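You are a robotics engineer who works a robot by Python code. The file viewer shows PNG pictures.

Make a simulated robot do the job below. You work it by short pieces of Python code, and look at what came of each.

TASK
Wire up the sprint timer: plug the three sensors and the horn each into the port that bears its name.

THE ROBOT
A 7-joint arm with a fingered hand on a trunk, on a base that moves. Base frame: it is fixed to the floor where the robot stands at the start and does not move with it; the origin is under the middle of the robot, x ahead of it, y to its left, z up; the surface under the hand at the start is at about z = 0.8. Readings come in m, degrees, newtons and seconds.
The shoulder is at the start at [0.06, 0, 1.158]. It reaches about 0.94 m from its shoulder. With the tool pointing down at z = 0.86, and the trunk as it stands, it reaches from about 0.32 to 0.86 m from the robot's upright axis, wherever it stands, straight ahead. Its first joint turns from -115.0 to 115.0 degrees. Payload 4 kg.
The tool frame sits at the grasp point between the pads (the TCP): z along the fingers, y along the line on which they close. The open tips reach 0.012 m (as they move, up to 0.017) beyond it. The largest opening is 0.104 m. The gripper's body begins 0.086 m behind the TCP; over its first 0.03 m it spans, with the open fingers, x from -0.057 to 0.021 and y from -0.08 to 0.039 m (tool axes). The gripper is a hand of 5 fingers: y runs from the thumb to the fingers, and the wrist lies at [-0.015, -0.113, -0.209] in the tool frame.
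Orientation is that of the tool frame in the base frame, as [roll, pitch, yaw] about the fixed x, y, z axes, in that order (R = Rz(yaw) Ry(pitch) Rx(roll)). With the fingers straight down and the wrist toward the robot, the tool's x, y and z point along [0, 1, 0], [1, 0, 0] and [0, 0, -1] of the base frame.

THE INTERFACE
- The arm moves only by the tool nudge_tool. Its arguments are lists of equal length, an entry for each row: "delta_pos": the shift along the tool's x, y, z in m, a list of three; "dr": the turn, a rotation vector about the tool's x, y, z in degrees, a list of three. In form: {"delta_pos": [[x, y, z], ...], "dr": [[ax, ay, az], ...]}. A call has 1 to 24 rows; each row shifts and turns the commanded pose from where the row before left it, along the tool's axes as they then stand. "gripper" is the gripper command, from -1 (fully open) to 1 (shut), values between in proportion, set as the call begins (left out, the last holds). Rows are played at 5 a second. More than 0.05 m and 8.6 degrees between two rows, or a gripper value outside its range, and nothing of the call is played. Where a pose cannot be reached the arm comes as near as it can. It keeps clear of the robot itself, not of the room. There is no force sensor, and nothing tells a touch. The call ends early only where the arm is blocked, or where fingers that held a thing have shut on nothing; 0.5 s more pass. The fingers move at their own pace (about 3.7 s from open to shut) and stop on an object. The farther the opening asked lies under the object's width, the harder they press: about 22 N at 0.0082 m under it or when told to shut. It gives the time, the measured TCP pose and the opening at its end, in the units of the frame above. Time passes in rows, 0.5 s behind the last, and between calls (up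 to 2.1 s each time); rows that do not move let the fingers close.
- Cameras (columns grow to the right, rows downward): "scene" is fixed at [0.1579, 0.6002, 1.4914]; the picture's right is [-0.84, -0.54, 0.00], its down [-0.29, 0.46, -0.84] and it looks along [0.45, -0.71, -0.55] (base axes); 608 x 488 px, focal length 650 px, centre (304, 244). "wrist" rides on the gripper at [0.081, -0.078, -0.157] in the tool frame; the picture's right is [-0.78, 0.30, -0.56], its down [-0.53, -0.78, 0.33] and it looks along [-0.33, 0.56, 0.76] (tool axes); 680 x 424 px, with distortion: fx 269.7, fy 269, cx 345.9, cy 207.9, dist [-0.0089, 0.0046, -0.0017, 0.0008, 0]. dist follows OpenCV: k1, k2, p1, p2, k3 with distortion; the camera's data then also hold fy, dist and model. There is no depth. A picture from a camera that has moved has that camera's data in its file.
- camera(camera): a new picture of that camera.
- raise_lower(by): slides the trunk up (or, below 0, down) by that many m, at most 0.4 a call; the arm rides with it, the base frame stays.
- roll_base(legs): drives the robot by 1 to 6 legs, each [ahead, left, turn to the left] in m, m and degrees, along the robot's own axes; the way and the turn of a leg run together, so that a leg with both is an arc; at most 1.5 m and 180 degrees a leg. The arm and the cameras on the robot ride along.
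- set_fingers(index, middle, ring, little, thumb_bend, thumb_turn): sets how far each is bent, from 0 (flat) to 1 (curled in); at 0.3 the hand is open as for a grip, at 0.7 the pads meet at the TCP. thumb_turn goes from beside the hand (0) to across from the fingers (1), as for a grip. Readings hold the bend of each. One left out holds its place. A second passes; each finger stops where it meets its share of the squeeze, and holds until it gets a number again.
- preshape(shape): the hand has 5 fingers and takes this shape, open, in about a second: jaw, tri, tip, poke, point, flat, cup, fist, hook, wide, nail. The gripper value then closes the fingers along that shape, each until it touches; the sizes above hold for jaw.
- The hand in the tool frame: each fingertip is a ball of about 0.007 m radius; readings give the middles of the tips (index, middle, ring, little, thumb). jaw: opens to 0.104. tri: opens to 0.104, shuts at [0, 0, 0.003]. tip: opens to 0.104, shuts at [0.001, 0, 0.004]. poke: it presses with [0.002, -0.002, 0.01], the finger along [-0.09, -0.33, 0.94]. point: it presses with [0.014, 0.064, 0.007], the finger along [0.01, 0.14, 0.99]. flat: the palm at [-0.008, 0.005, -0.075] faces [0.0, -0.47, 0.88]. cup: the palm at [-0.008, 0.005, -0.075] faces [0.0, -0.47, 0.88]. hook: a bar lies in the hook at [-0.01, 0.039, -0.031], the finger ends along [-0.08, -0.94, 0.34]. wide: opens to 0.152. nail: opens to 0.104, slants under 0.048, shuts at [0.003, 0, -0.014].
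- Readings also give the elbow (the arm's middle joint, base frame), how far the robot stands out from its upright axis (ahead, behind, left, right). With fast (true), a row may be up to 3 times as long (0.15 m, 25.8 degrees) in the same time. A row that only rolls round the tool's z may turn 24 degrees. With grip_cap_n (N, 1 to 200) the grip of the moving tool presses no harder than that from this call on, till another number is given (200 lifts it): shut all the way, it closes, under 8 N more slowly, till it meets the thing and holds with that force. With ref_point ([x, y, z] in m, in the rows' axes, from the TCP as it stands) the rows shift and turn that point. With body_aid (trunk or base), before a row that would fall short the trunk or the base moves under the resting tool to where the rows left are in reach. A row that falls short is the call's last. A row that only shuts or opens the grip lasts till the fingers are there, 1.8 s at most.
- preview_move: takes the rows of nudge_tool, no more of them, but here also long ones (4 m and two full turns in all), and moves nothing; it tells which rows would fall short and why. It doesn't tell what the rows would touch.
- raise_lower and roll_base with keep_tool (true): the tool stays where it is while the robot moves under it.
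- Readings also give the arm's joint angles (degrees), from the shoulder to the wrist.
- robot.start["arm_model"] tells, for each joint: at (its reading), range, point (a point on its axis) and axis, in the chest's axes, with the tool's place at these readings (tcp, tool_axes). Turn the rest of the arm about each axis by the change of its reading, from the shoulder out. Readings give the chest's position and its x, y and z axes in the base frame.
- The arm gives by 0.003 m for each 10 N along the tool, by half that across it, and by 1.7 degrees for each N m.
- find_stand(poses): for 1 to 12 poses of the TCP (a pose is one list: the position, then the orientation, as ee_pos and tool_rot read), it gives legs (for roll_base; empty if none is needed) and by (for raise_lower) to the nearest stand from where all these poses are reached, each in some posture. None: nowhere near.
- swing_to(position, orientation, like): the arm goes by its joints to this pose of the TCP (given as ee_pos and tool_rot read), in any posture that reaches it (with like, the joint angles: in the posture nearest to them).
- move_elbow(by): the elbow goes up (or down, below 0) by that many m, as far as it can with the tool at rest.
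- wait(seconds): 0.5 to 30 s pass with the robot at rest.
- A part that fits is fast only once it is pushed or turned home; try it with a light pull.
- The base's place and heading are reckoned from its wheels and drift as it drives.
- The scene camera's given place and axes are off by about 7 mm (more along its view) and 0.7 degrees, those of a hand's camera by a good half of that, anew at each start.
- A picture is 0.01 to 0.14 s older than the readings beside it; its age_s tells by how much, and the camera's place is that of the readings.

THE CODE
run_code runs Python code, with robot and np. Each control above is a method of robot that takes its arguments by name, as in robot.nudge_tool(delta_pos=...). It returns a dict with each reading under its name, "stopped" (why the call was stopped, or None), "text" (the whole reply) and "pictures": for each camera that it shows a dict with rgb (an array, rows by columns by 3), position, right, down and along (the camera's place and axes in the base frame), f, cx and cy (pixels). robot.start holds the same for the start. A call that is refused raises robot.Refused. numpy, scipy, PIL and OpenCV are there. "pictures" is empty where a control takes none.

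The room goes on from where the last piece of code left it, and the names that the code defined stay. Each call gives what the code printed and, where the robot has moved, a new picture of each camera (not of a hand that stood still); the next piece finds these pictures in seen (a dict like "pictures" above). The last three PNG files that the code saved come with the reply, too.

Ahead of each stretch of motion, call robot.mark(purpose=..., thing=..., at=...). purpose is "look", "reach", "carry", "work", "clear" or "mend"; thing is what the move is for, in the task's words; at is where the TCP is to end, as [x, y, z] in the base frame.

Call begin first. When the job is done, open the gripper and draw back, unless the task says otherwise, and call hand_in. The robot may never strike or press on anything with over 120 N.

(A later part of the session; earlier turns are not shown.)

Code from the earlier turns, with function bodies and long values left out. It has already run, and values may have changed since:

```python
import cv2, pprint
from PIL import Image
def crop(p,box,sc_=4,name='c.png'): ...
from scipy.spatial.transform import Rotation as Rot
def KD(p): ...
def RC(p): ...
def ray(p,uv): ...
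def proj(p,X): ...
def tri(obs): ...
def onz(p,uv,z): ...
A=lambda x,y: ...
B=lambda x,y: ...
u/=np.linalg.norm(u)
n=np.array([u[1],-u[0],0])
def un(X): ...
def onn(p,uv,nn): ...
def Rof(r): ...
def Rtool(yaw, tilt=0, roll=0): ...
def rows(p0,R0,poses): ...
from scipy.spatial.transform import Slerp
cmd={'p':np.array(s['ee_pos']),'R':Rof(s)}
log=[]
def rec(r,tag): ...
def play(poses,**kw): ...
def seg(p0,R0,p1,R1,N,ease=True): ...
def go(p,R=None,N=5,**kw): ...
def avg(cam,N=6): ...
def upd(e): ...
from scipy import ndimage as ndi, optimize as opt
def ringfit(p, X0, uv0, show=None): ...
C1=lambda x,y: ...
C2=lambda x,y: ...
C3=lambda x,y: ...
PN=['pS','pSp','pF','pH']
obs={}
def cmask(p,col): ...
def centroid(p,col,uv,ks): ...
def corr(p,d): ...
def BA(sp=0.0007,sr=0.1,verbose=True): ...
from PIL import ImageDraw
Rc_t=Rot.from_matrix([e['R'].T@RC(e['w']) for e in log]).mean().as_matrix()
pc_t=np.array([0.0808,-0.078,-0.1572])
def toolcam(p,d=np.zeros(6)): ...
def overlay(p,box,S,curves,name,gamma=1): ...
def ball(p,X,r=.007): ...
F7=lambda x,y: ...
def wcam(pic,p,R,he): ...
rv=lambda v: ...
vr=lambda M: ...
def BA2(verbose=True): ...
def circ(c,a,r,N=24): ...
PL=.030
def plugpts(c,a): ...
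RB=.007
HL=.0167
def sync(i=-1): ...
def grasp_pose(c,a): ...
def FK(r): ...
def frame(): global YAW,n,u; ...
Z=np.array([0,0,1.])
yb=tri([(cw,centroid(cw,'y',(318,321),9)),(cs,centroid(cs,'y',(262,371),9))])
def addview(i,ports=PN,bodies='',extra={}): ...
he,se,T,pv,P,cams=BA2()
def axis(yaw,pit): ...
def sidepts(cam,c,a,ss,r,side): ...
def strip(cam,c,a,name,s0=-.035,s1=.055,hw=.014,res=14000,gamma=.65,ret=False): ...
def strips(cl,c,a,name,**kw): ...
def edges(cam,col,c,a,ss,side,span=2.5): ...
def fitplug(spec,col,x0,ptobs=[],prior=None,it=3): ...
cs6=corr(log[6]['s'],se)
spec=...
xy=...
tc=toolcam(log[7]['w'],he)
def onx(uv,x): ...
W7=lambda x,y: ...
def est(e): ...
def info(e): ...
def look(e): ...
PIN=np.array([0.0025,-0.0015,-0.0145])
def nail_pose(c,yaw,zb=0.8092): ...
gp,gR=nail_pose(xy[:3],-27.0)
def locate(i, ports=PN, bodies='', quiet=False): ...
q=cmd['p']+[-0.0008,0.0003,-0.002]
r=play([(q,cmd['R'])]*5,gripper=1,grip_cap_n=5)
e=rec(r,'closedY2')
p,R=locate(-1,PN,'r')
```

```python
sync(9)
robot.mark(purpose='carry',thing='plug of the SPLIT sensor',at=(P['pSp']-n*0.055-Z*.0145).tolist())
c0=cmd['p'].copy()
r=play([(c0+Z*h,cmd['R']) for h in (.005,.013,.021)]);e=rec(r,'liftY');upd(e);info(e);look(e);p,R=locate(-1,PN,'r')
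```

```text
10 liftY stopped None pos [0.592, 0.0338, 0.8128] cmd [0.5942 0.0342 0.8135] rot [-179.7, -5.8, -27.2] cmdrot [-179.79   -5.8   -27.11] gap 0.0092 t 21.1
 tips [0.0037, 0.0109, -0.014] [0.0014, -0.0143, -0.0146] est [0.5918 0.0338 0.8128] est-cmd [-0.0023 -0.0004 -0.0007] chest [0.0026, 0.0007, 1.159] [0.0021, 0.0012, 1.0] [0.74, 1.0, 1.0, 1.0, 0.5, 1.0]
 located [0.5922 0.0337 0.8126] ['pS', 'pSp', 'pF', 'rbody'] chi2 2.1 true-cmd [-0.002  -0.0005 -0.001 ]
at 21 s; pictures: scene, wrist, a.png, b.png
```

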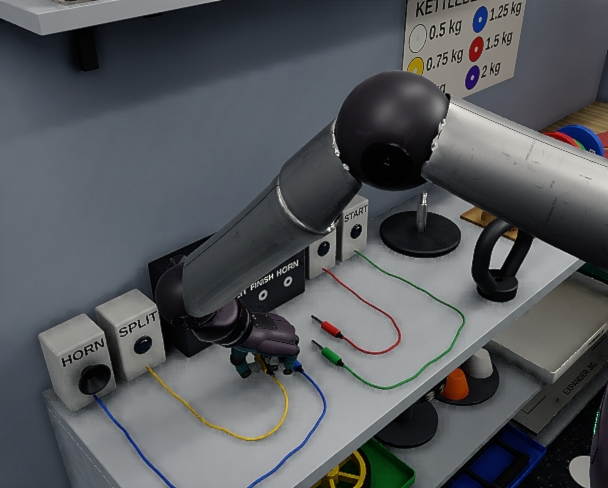

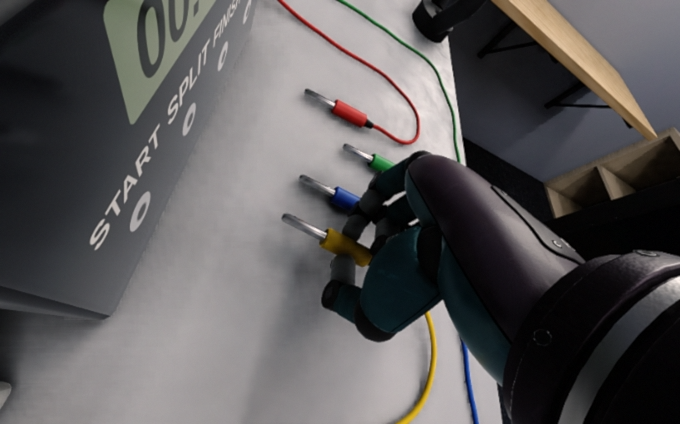

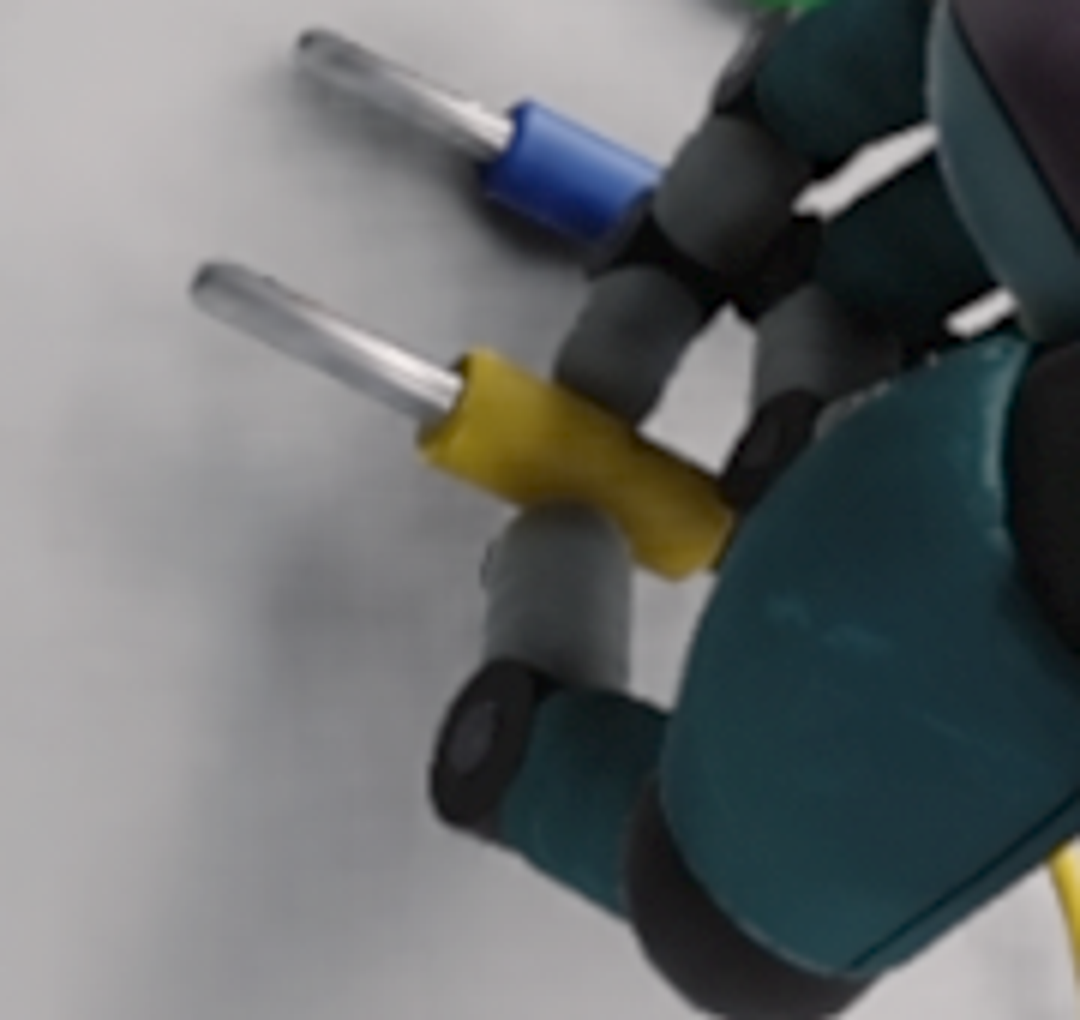

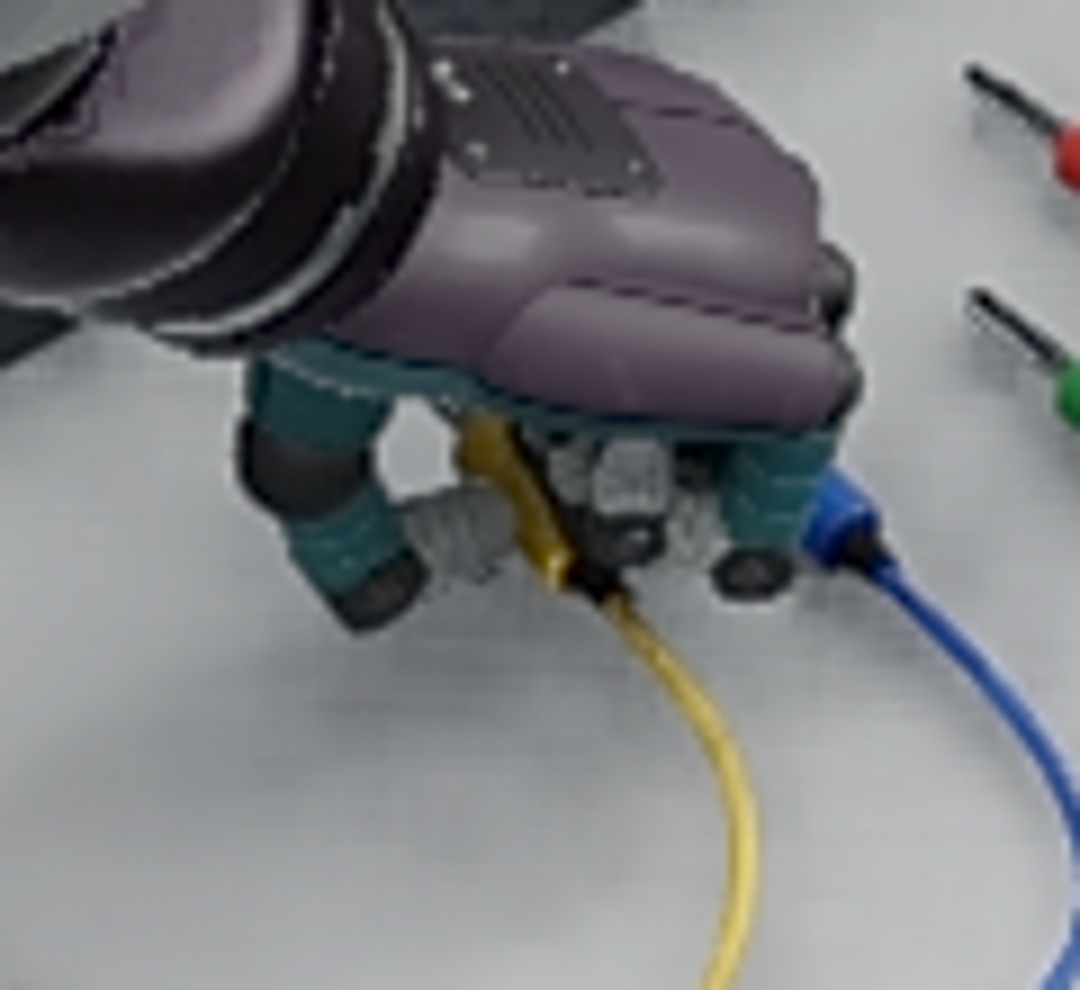

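```python
def fitplug(spec,col,x0,ptobs=[],prior=None,it=2,extra=None,quiet=False):
    x=np.r_[x0,0.];x0=x.copy();pr=np.r_[prior if prior is not None else [.01,.01,.01,20,20],.3]
    for _ in range(it):
        E=[]
        for cam,side,s0,s1 in spec: E+=edges(cam,col,x[:3],axis(*x[3:5]),np.arange(s0,s1+1e-6,.0015),side)
        def f(x):
            c=x[:3];a=axis(*x[3:5])
            res=[((proj(cam,sidepts(cam,c,a,[s_],RB,sd)[0])[0]-q)@n_+x[5])/.3 for cam,s_,sd,q,n_ in E]
            for cam,s_,uv,sg in ptobs: res+=list((proj(cam,c+a*s_)[0]-uv)/sg)
            res+=list((x-x0)/pr)
            if extra: res+=list(extra(c,a))
            return np.array(res)
        o=opt.least_squares(f,x,x_scale=[1e-3]*3+[1,1,1],loss='soft_l1');x=o.x
    if not quiet: print('fit',x,'rms',np.sqrt(np.mean(o.fun**2)).round(2),len(E))
    return x[:5]
W6=lambda x,y:np.array([250+x/6-.5,170+y/6-.5])
TIPS=.0475
x9=fitplug([(cams[9],1,-.008,.014),(cams[9],-1,.008,.014)],'y',[*xy[:2],0.8073,-26,0],[(cams[9],TIPS,W6(196,273),.3)],[.01,.01,.0001,20,.1])
x10=fitplug([(cams[10],1,-.012,.014),(cams[10],-1,.008,.014)],'y',[*(x9[:3]+pv[10][0]-pv[9][0]),-26,0],[(cams[10],TIPS,W6(194,277),.3)],[.01,.01,.0001,20,.1])
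for i,x in((9,x9),(10,x10)):
    p,R=pv[i];print(R.T@(x[:3]-p),R.T@axis(*x[3:]),R.T@(x[:3]+TIPS*axis(*x[3:])-p))
def stack(ims,name):
    o=Image.new('RGB',(ims[0].width,sum(m.height for m in ims)));y=0
    for m in ims:o.paste(m,(0,y));y+=m.height
    o.save(name)
scam=lambda i:corr(log[i]['s'],se)
stack([strip(c,x[:3],axis(*x[3:]),None,ret=True) for c,x in ((cams[9],x9),(cams[10],x10),(scam(10),x10))],'a.png')
```

```text
fit [  0.5969   0.0345   0.8073 -25.5867   0.0014  -0.0272] rms 1.15 20
fit [  0.5954   0.0341   0.8273 -26.6093   0.0014  -0.3799] rms 2.18 23
[ 0.0038 -0.0015 -0.0145] [ 0.9945 -0.0262  0.101 ] [ 0.051  -0.0028 -0.0097]
[ 0.0042 -0.0019 -0.0144] [ 0.9948 -0.0084  0.1016] [ 0.0514 -0.0023 -0.0096]
at 21 s; pictures: a.png
```

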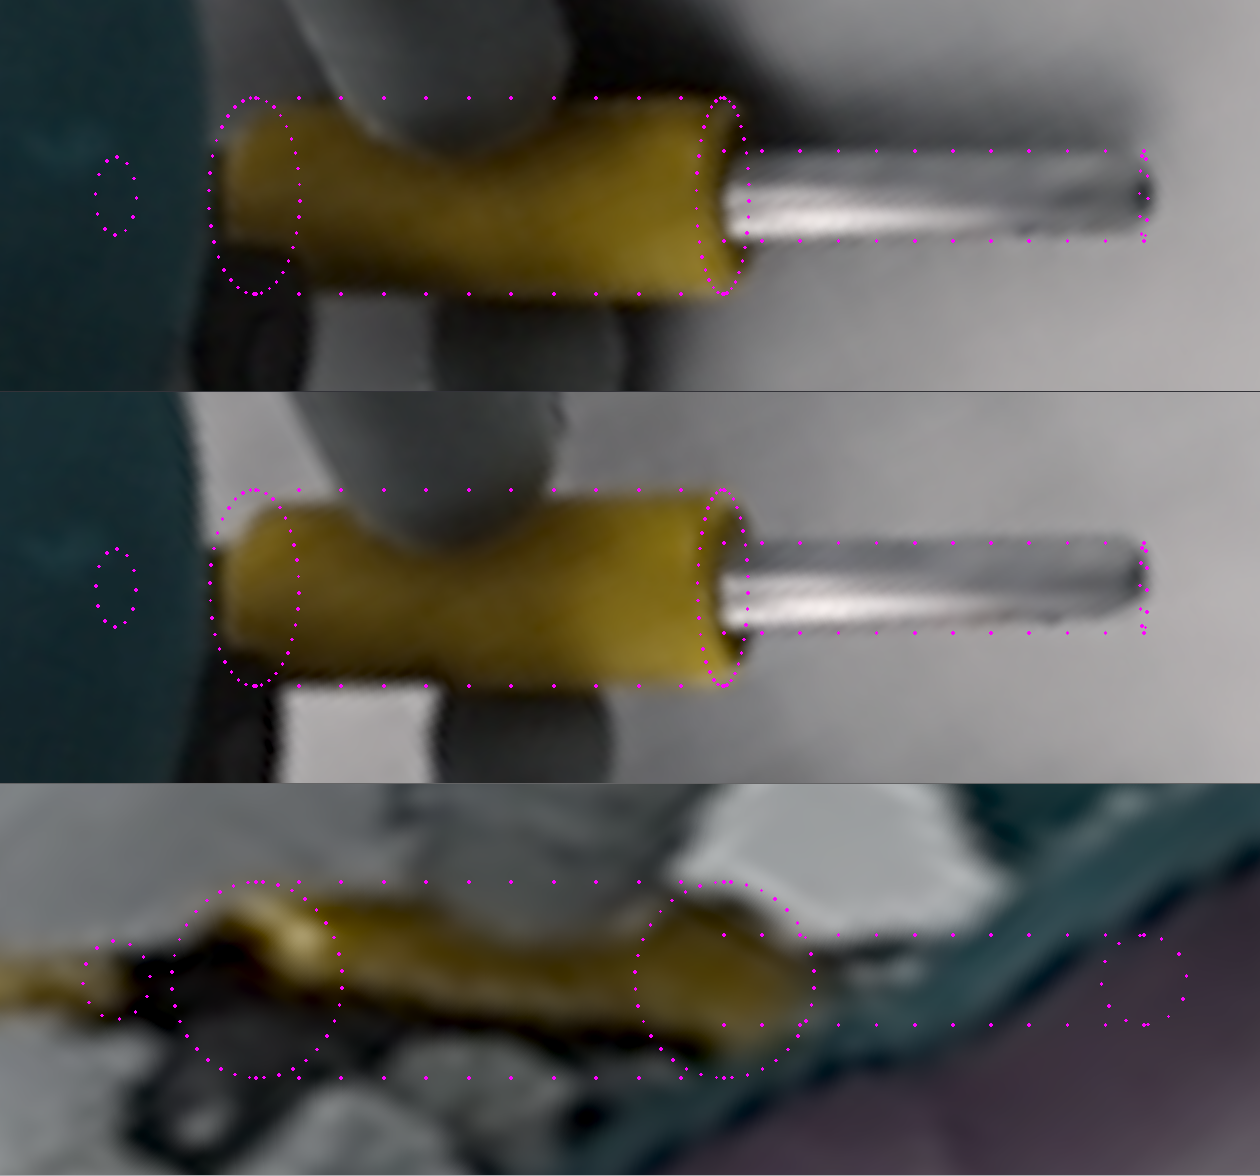

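```python
H={'c':np.array([0.0040,-0.0017,-0.0144]),'a':np.array([0.9945,-0.029,0.101])}
def ins_R(roll=0):
    a=H['a']/np.linalg.norm(H['a']);y=np.array([0,1.,0]);y=y-a*(a@y);y/=np.linalg.norm(y)
    Bt=np.array([a,y,np.cross(a,y)]).T;return Rtool(YAW,0,roll)@Bt.T
def tipT():return H['c']+TIPS*H['a']/np.linalg.norm(H['a'])
def ins_p(port,depth,R):return P[port]+n*depth-R@tipT()
def rel(i,port):
    p,R=pv[i%len(log)];d=p+R@tipT()-P[port];a=R@H['a'];print(' tip rel port mm u,n,z',(np.array([d@u,d@n,d[2]])*1e3).round(2),'axis deg',np.degrees([a@u,a[2]]).round(2));return d
def bez(pts,N,R0,R1,rfrac=.75):
    sl=Slerp([0,1],Rot.from_matrix([R0,R1]));out=[]
    for i in range(1,N+1):
        t=i/N;t=.5*t+.5*t*t*(3-2*t);q=[np.array(p,float) for p in pts]
        while len(q)>1:q=[a+(b-a)*t for a,b in zip(q,q[1:])]
        out.append((q[0],sl(min(1,t/rfrac)).as_matrix()))
    return out
def held(i=-1,name='c.png'):
    i%=len(log);p,R=pv[i];c=p+R@H['c'];a=R@H['a'];a/=np.linalg.norm(a)
    stack([strip(cam,c,a,None,ret=True) for cam in (cams[i],scam(i))],name)
Ri=ins_R();tg=ins_p('pSp',-.014,Ri)
c0=cmd['p'].copy()
poses=bez([c0,c0+Z*.018,tg-n*.03,tg-n*.008],5,cmd['R'],Ri)+[(tg-n*.003,Ri),(tg,Ri)]
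r=play(poses);e=rec(r,'preY2');upd(e);info(e);look(e);p,R=locate(-1,[],'r');rel(-1,'pSp');held()
```

```text
11 preY2 stopped None pos [0.6272, -0.0162, 0.829] cmd [ 0.6289 -0.0149  0.8312] rot [179.9, -6.0, -16.1] cmdrot [180.    -5.8  -15.72] gap 0.0093 t 22.9
 tips [0.0037, 0.0109, -0.014] [0.0032, -0.0131, -0.0161] est [ 0.6268 -0.0162  0.8299] est-cmd [-0.0021 -0.0013 -0.0013] chest [0.003, 0.002, 1.1585] [0.0022, 0.0011, 1.0] [0.74, 1.0, 1.0, 1.0, 0.5, 1.0]
 located [ 0.6312 -0.018   0.8278] ['rbody'] chi2 253.9 true-cmd [ 0.0023 -0.0031 -0.0034]
 tip rel port mm u,n,z [ -2.51 -11.1   -3.22] axis deg [-0.06  0.24]
at 23 s; pictures: scene, wrist, a.png, b.png, c.png
```

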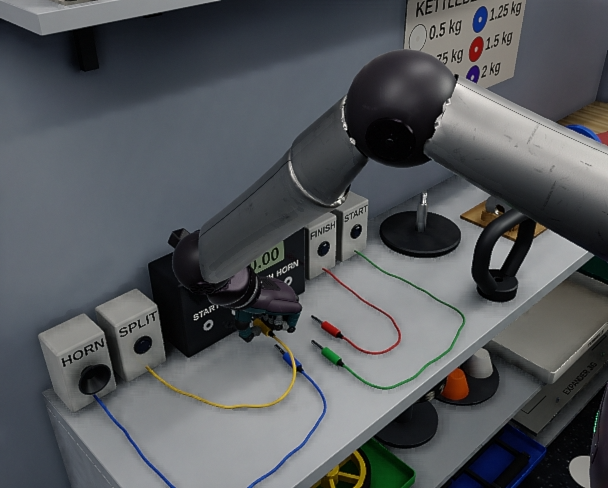

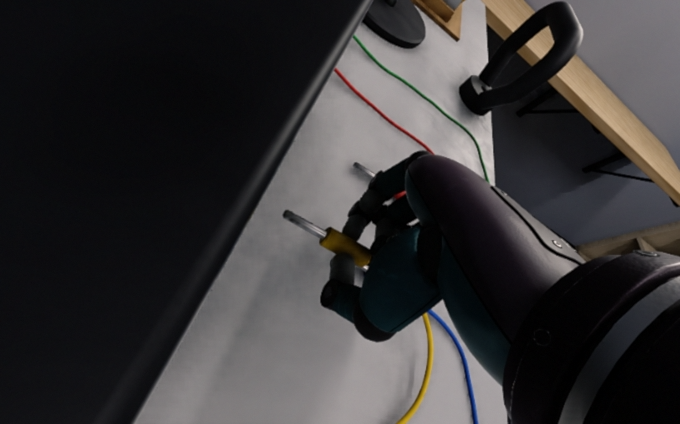

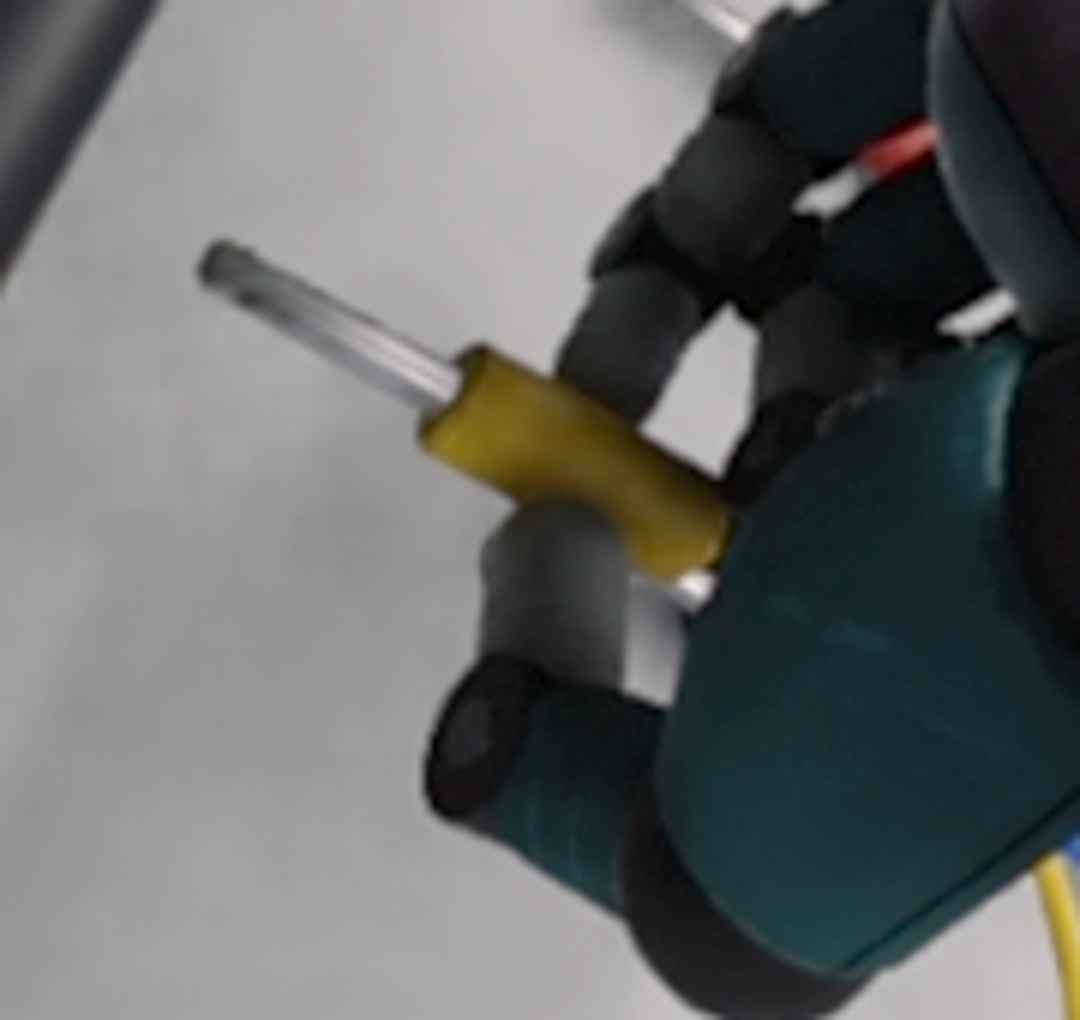

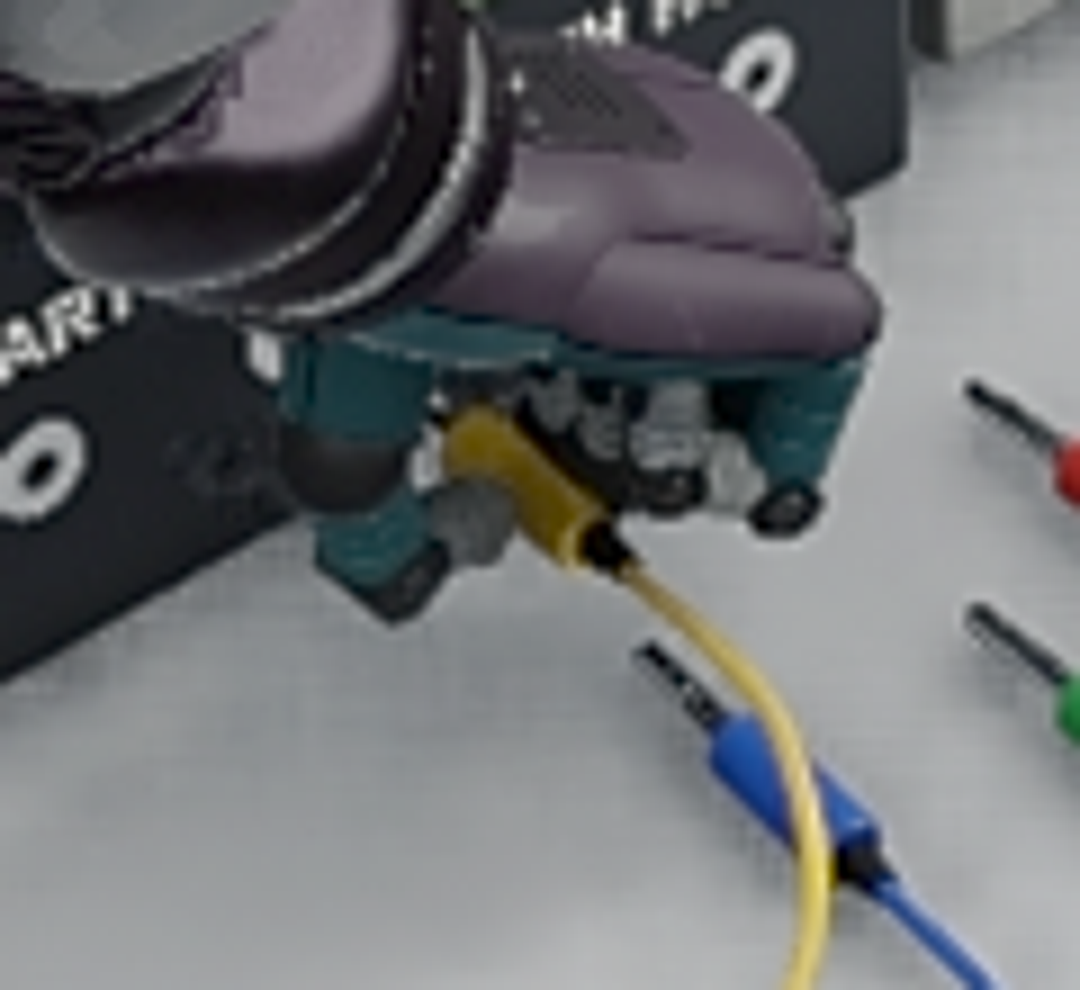

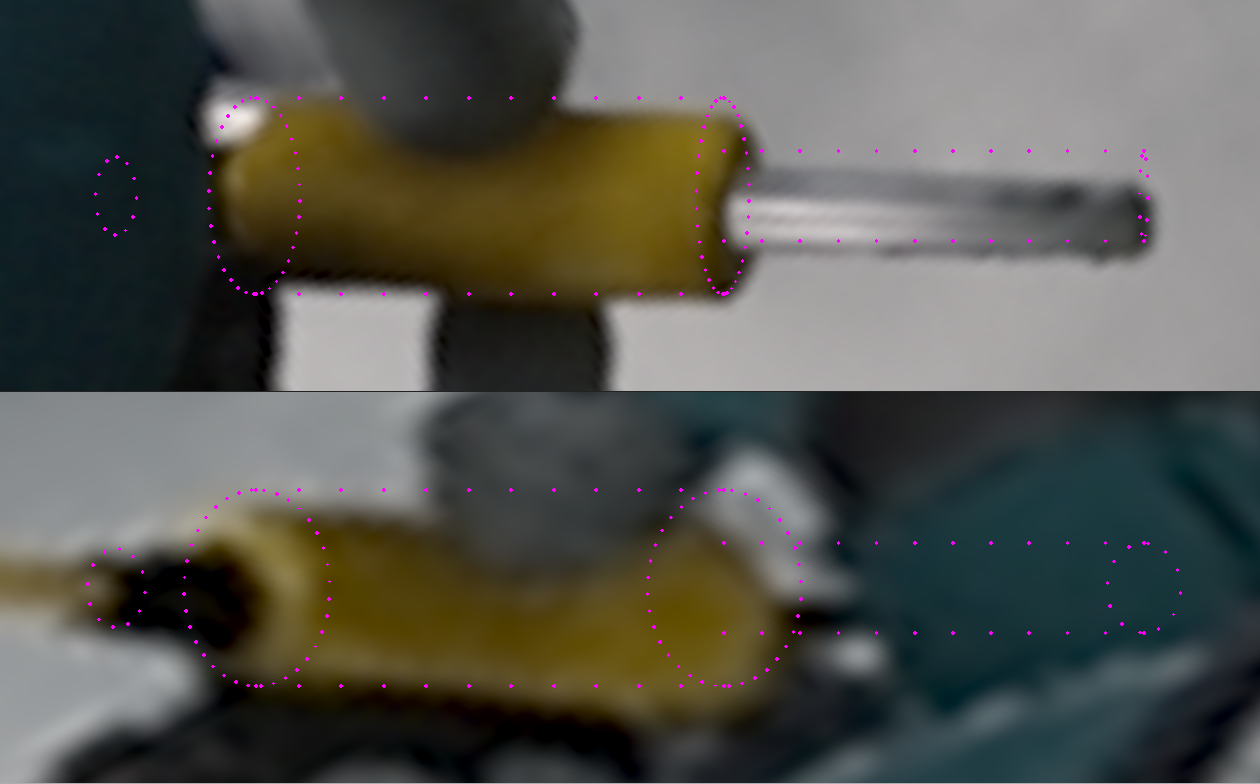

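```python
locate(11,[],'')
def adj(off_c,off_tip,ds=0,dz_tip=0):
    # strip offsets in px (down = toward index), taken as shifts along the tool's y
    k=1/14000/0.885
    tip=tipT()+np.array([ds/14000,off_tip*k+dz_tip*0.52,dz_tip]);H['c']=H['c']+np.array([ds/14000,off_c*k,0]);a=tip-H['c'];H['a']=a/np.linalg.norm(a);print(H)
H0=dict(H)
p,R=pv[10];im0=strip(scam(10),p+R@H['c'],R@H['a'],None,ret=True)
adj(3,25);rel(11,'pSp')
p,R=pv[11]
stack([im0]+[strip(c,p+R@H['c'],R@H['a'],None,ret=True) for c in (scam(11),cams[11])],'a.png')
a_=log[10]['w']['rgb'].mean(2);b_=log[11]['w']['rgb'].mean(2)
overlay({'rgb':np.dstack([a_,b_,b_])},(270,190,390,320),9,[],'b.png',.5)
```

```text
located [ 0.6268 -0.0162  0.8299] [] chi2 0.0 true-cmd [-0.0021 -0.0013 -0.0013]
{'c': array([ 0.004 , -0.0015, -0.0144]), 'a': array([0.9948, 0.0084, 0.101 ])}
 tip rel port mm u,n,z [ -4.07 -15.81  -1.17] axis deg [-2.44  0.15]
at 23 s; pictures: a.png, b.png
```

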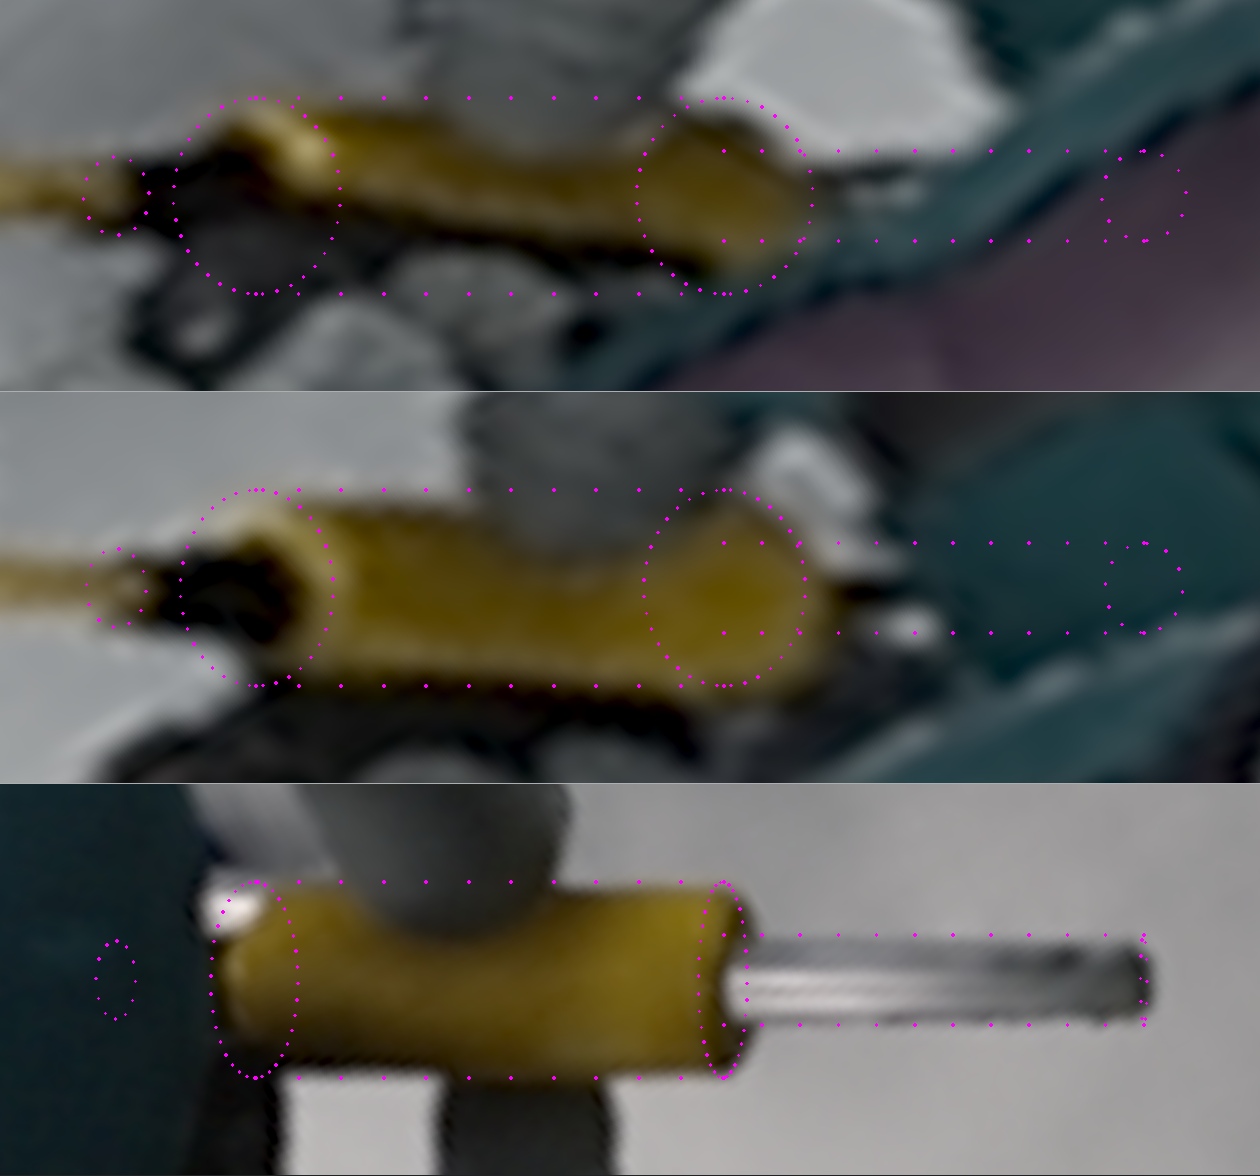

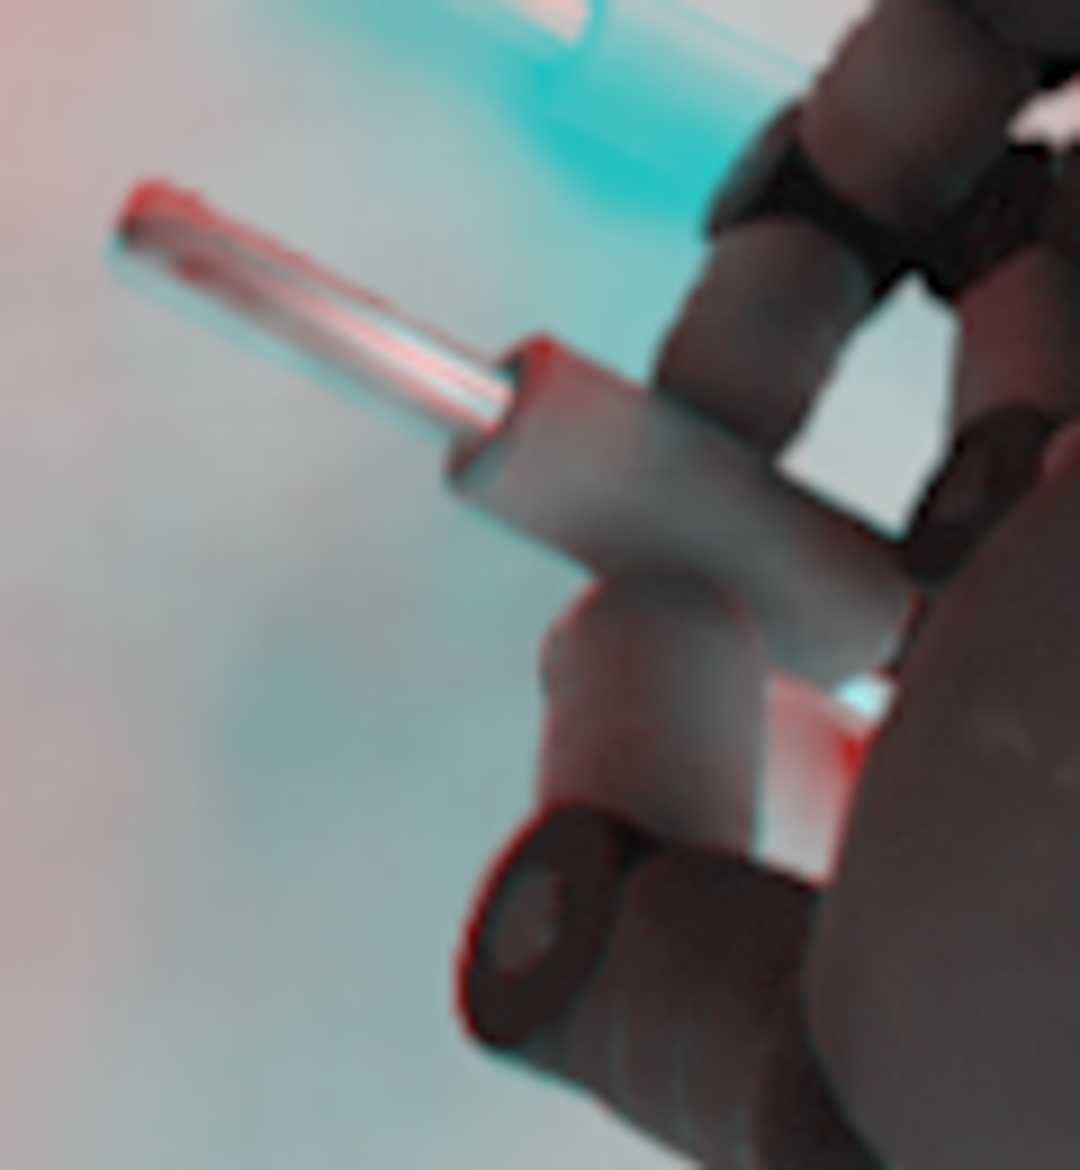

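```python
def step(port,depth,N=3,roll=0,duz=(0,0),i=-1,**kw):
    # move so that the tip, as last located, ends at this depth on the port's axis
    p,R=pv[i%len(log)];Ri=ins_R(roll);tg=ins_p(port,depth,Ri)+u*duz[0]+Z*duz[1]
    p1=cmd['p']+(tg-p);R1=Ri@R.T@cmd['R'];d=(p1-cmd['p'])@n
    poses=bez([cmd['p'],p1-n*d*.65,p1],N,cmd['R'],R1,.6)
    return play(poses,**kw)
def after(r,tag,port=None,ports=[],bodies=''):
    e=rec(r,tag);upd(e);info(e);look(e);locate(-1,ports,bodies)
    if port: rel(-1,port);held()
    return e
robot.mark(purpose='carry',thing='plug of the SPLIT sensor',at=ins_p('pSp',-.003,ins_R()).tolist())
e=after(step('pSp',-.0035,3,duz=(-.0002,-.0005)),'nearY','pSp')
```

```text
12 nearY stopped None pos [0.6393, -0.0179, 0.8315] cmd [ 0.6413 -0.0162  0.832 ] rot [180.0, -6.0, -13.6] cmdrot [-179.93   -5.65  -13.29] gap 0.0093 t 24.0
 tips [0.0037, 0.0109, -0.014] [0.0032, -0.0131, -0.0161] est [ 0.6396 -0.0177  0.8309] est-cmd [-0.0017 -0.0015 -0.0011] chest [0.0031, 0.002, 1.1585] [0.0022, 0.001, 1.0] [0.74, 1.0, 1.0, 1.0, 0.5, 1.0]
 located [ 0.6396 -0.0177  0.8309] [] chi2 0.0 true-cmd [-0.0017 -0.0015 -0.0011]
 tip rel port mm u,n,z [-0.31 -3.11 -0.1 ] axis deg [-0.02  0.24]
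at 24 s; pictures: scene, wrist, a.png, b.png, c.png
```

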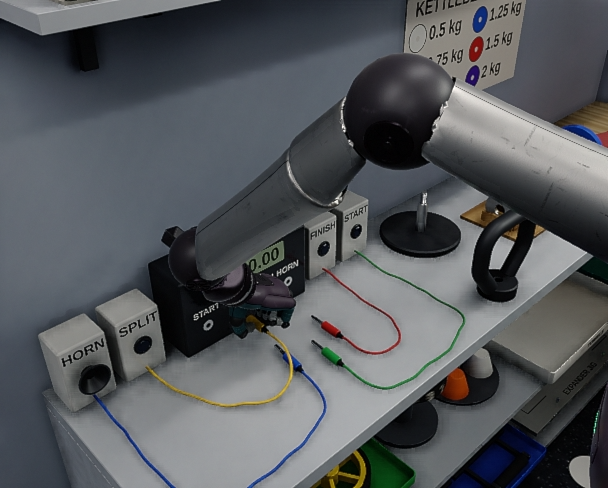

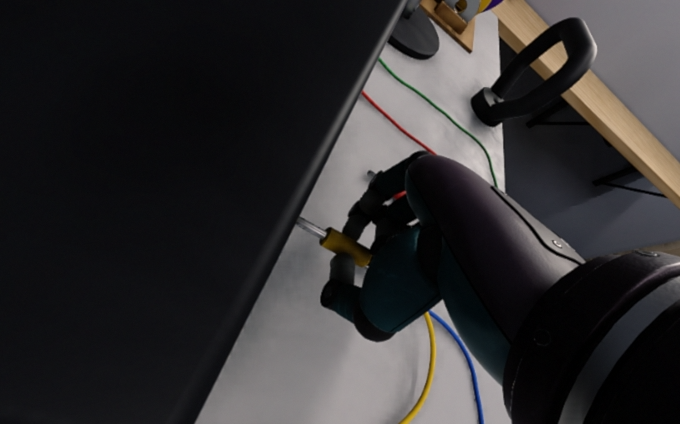

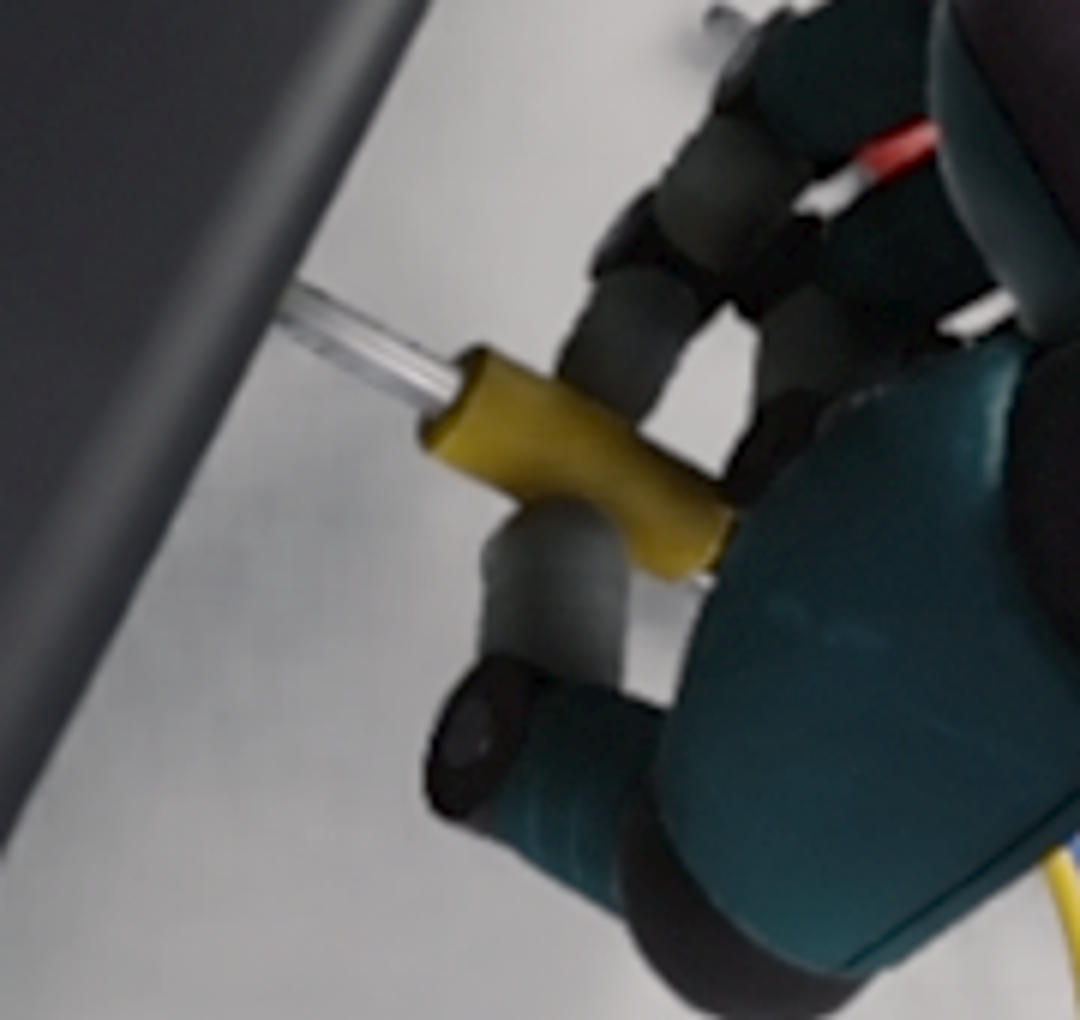

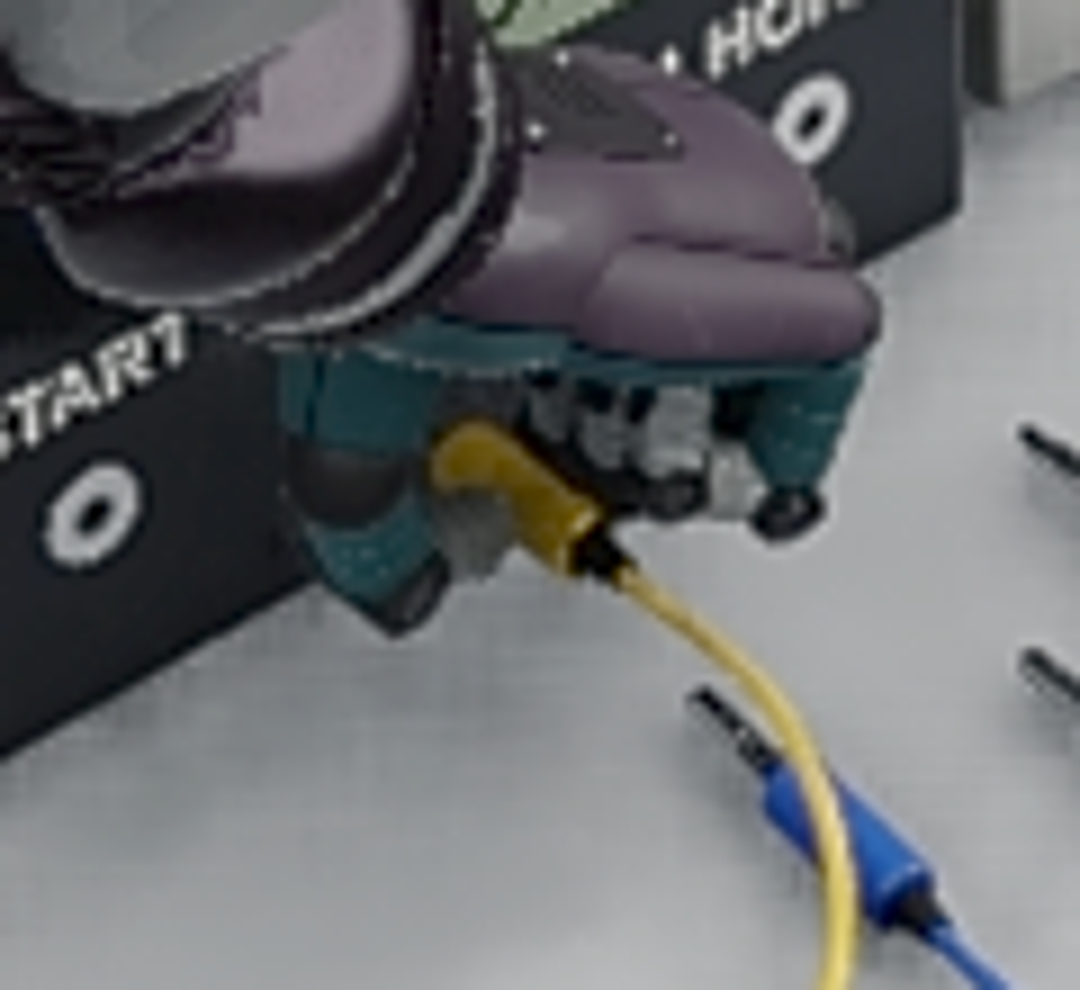

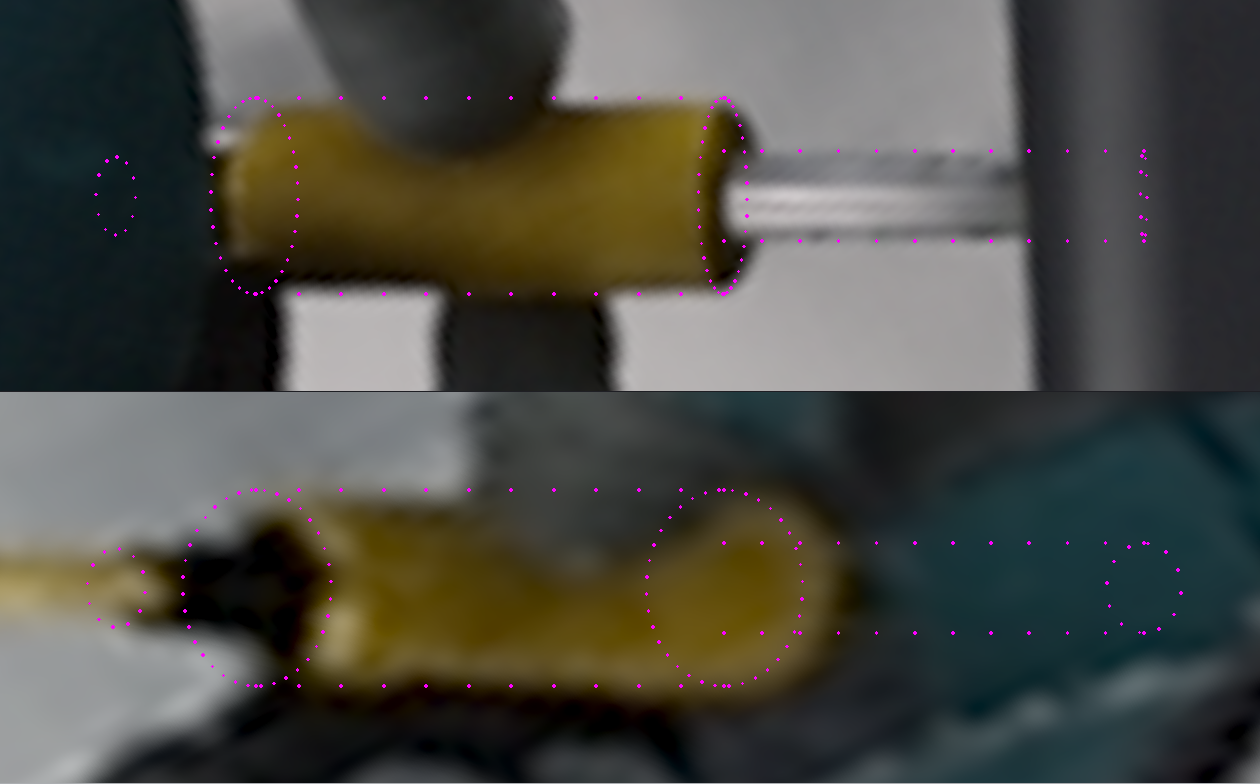

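```python
def un(X): d=np.array(X)-P['pS'];return np.array([d@u,d@n,X[2]])
def edge_n(i,ze=0.936):
    c=cams[i];g=c['rgb'].astype(float).mean(2);out=[]
    for y in (60,100,140,180,260,300,340,400):
        row=g[y];xs=[x for x in range(5,600) if row[x:x+4].min()>85]
        if not xs: continue
        x=xs[0];sg=row[x-5:x+3];d=np.clip(np.diff(sg),0,None)**2;xe=x-5+.5+(d*np.arange(len(d))).sum()/d.sum()
        out.append(un(onz(c,(xe,y),ze))[:2])
    print(i,'cam',un(c['position']),(np.array(out)*1e3).round(1).tolist())
edge_n(11);edge_n(12)
for i in (11,12):
    c=scam(i);q=ringfit(c,P['pS'],proj(c,P['pS'])[0]);print(q[:2]-proj(c,P['pS'])[0])
for i in range(7,13):print(i,FK(log[i]['r'])[1]-pv[i][0])
ims=[]
for i in (7,10,11,12):
    p,R=pv[i];c=scam(i);X=p+R@np.array(log[i]['r']['fingertips'][4]);x,y=proj(c,X)[0].astype(int)
    cs=[(ball(c,X,.0075),'lime')]+[(ball(c,p+R@np.array(log[i]['r']['fingertips'][3])),'lime')]
    if i>7: cs.append((proj(c,plugpts(p+R@H['c'],R@H['a'])),'magenta'))
    overlay(c,(x-25,y-20,x+50,y+18),12,cs,'t.png',.6);ims.append(Image.open('t.png').copy())
stack(ims,'a.png')
```

```text
11 cam [ 0.0201 -0.0012  0.9956] [[-74.5, 2.8], [-52.6, -0.6], [-33.0, -0.7], [-17.7, -0.8], [4.7, -0.8], [13.2, -0.6], [20.4, -0.5], [29.3, -0.5]]
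12 cam [0.0242 0.0079 0.9968] [[-90.2, 2.7], [-59.3, 2.9], [-39.7, -0.4], [-21.9, -0.4], [3.7, -0.4], [13.3, -0.3], [21.4, -0.2], [31.3, -0.2]]
[-0.0809  0.0144]
[-0.0919  0.0185]
7 [-0.0002 -0.0001  0.0017]
8 [-0.0008  0.0004  0.0011]
9 [-0.0005 -0.0008  0.0012]
10 [-0.0002 -0.0006  0.0013]
11 [0.0008 0.0009 0.0007]
12 [0.0014 0.0014 0.0015]
at 24 s; pictures: t.png, a.png
```

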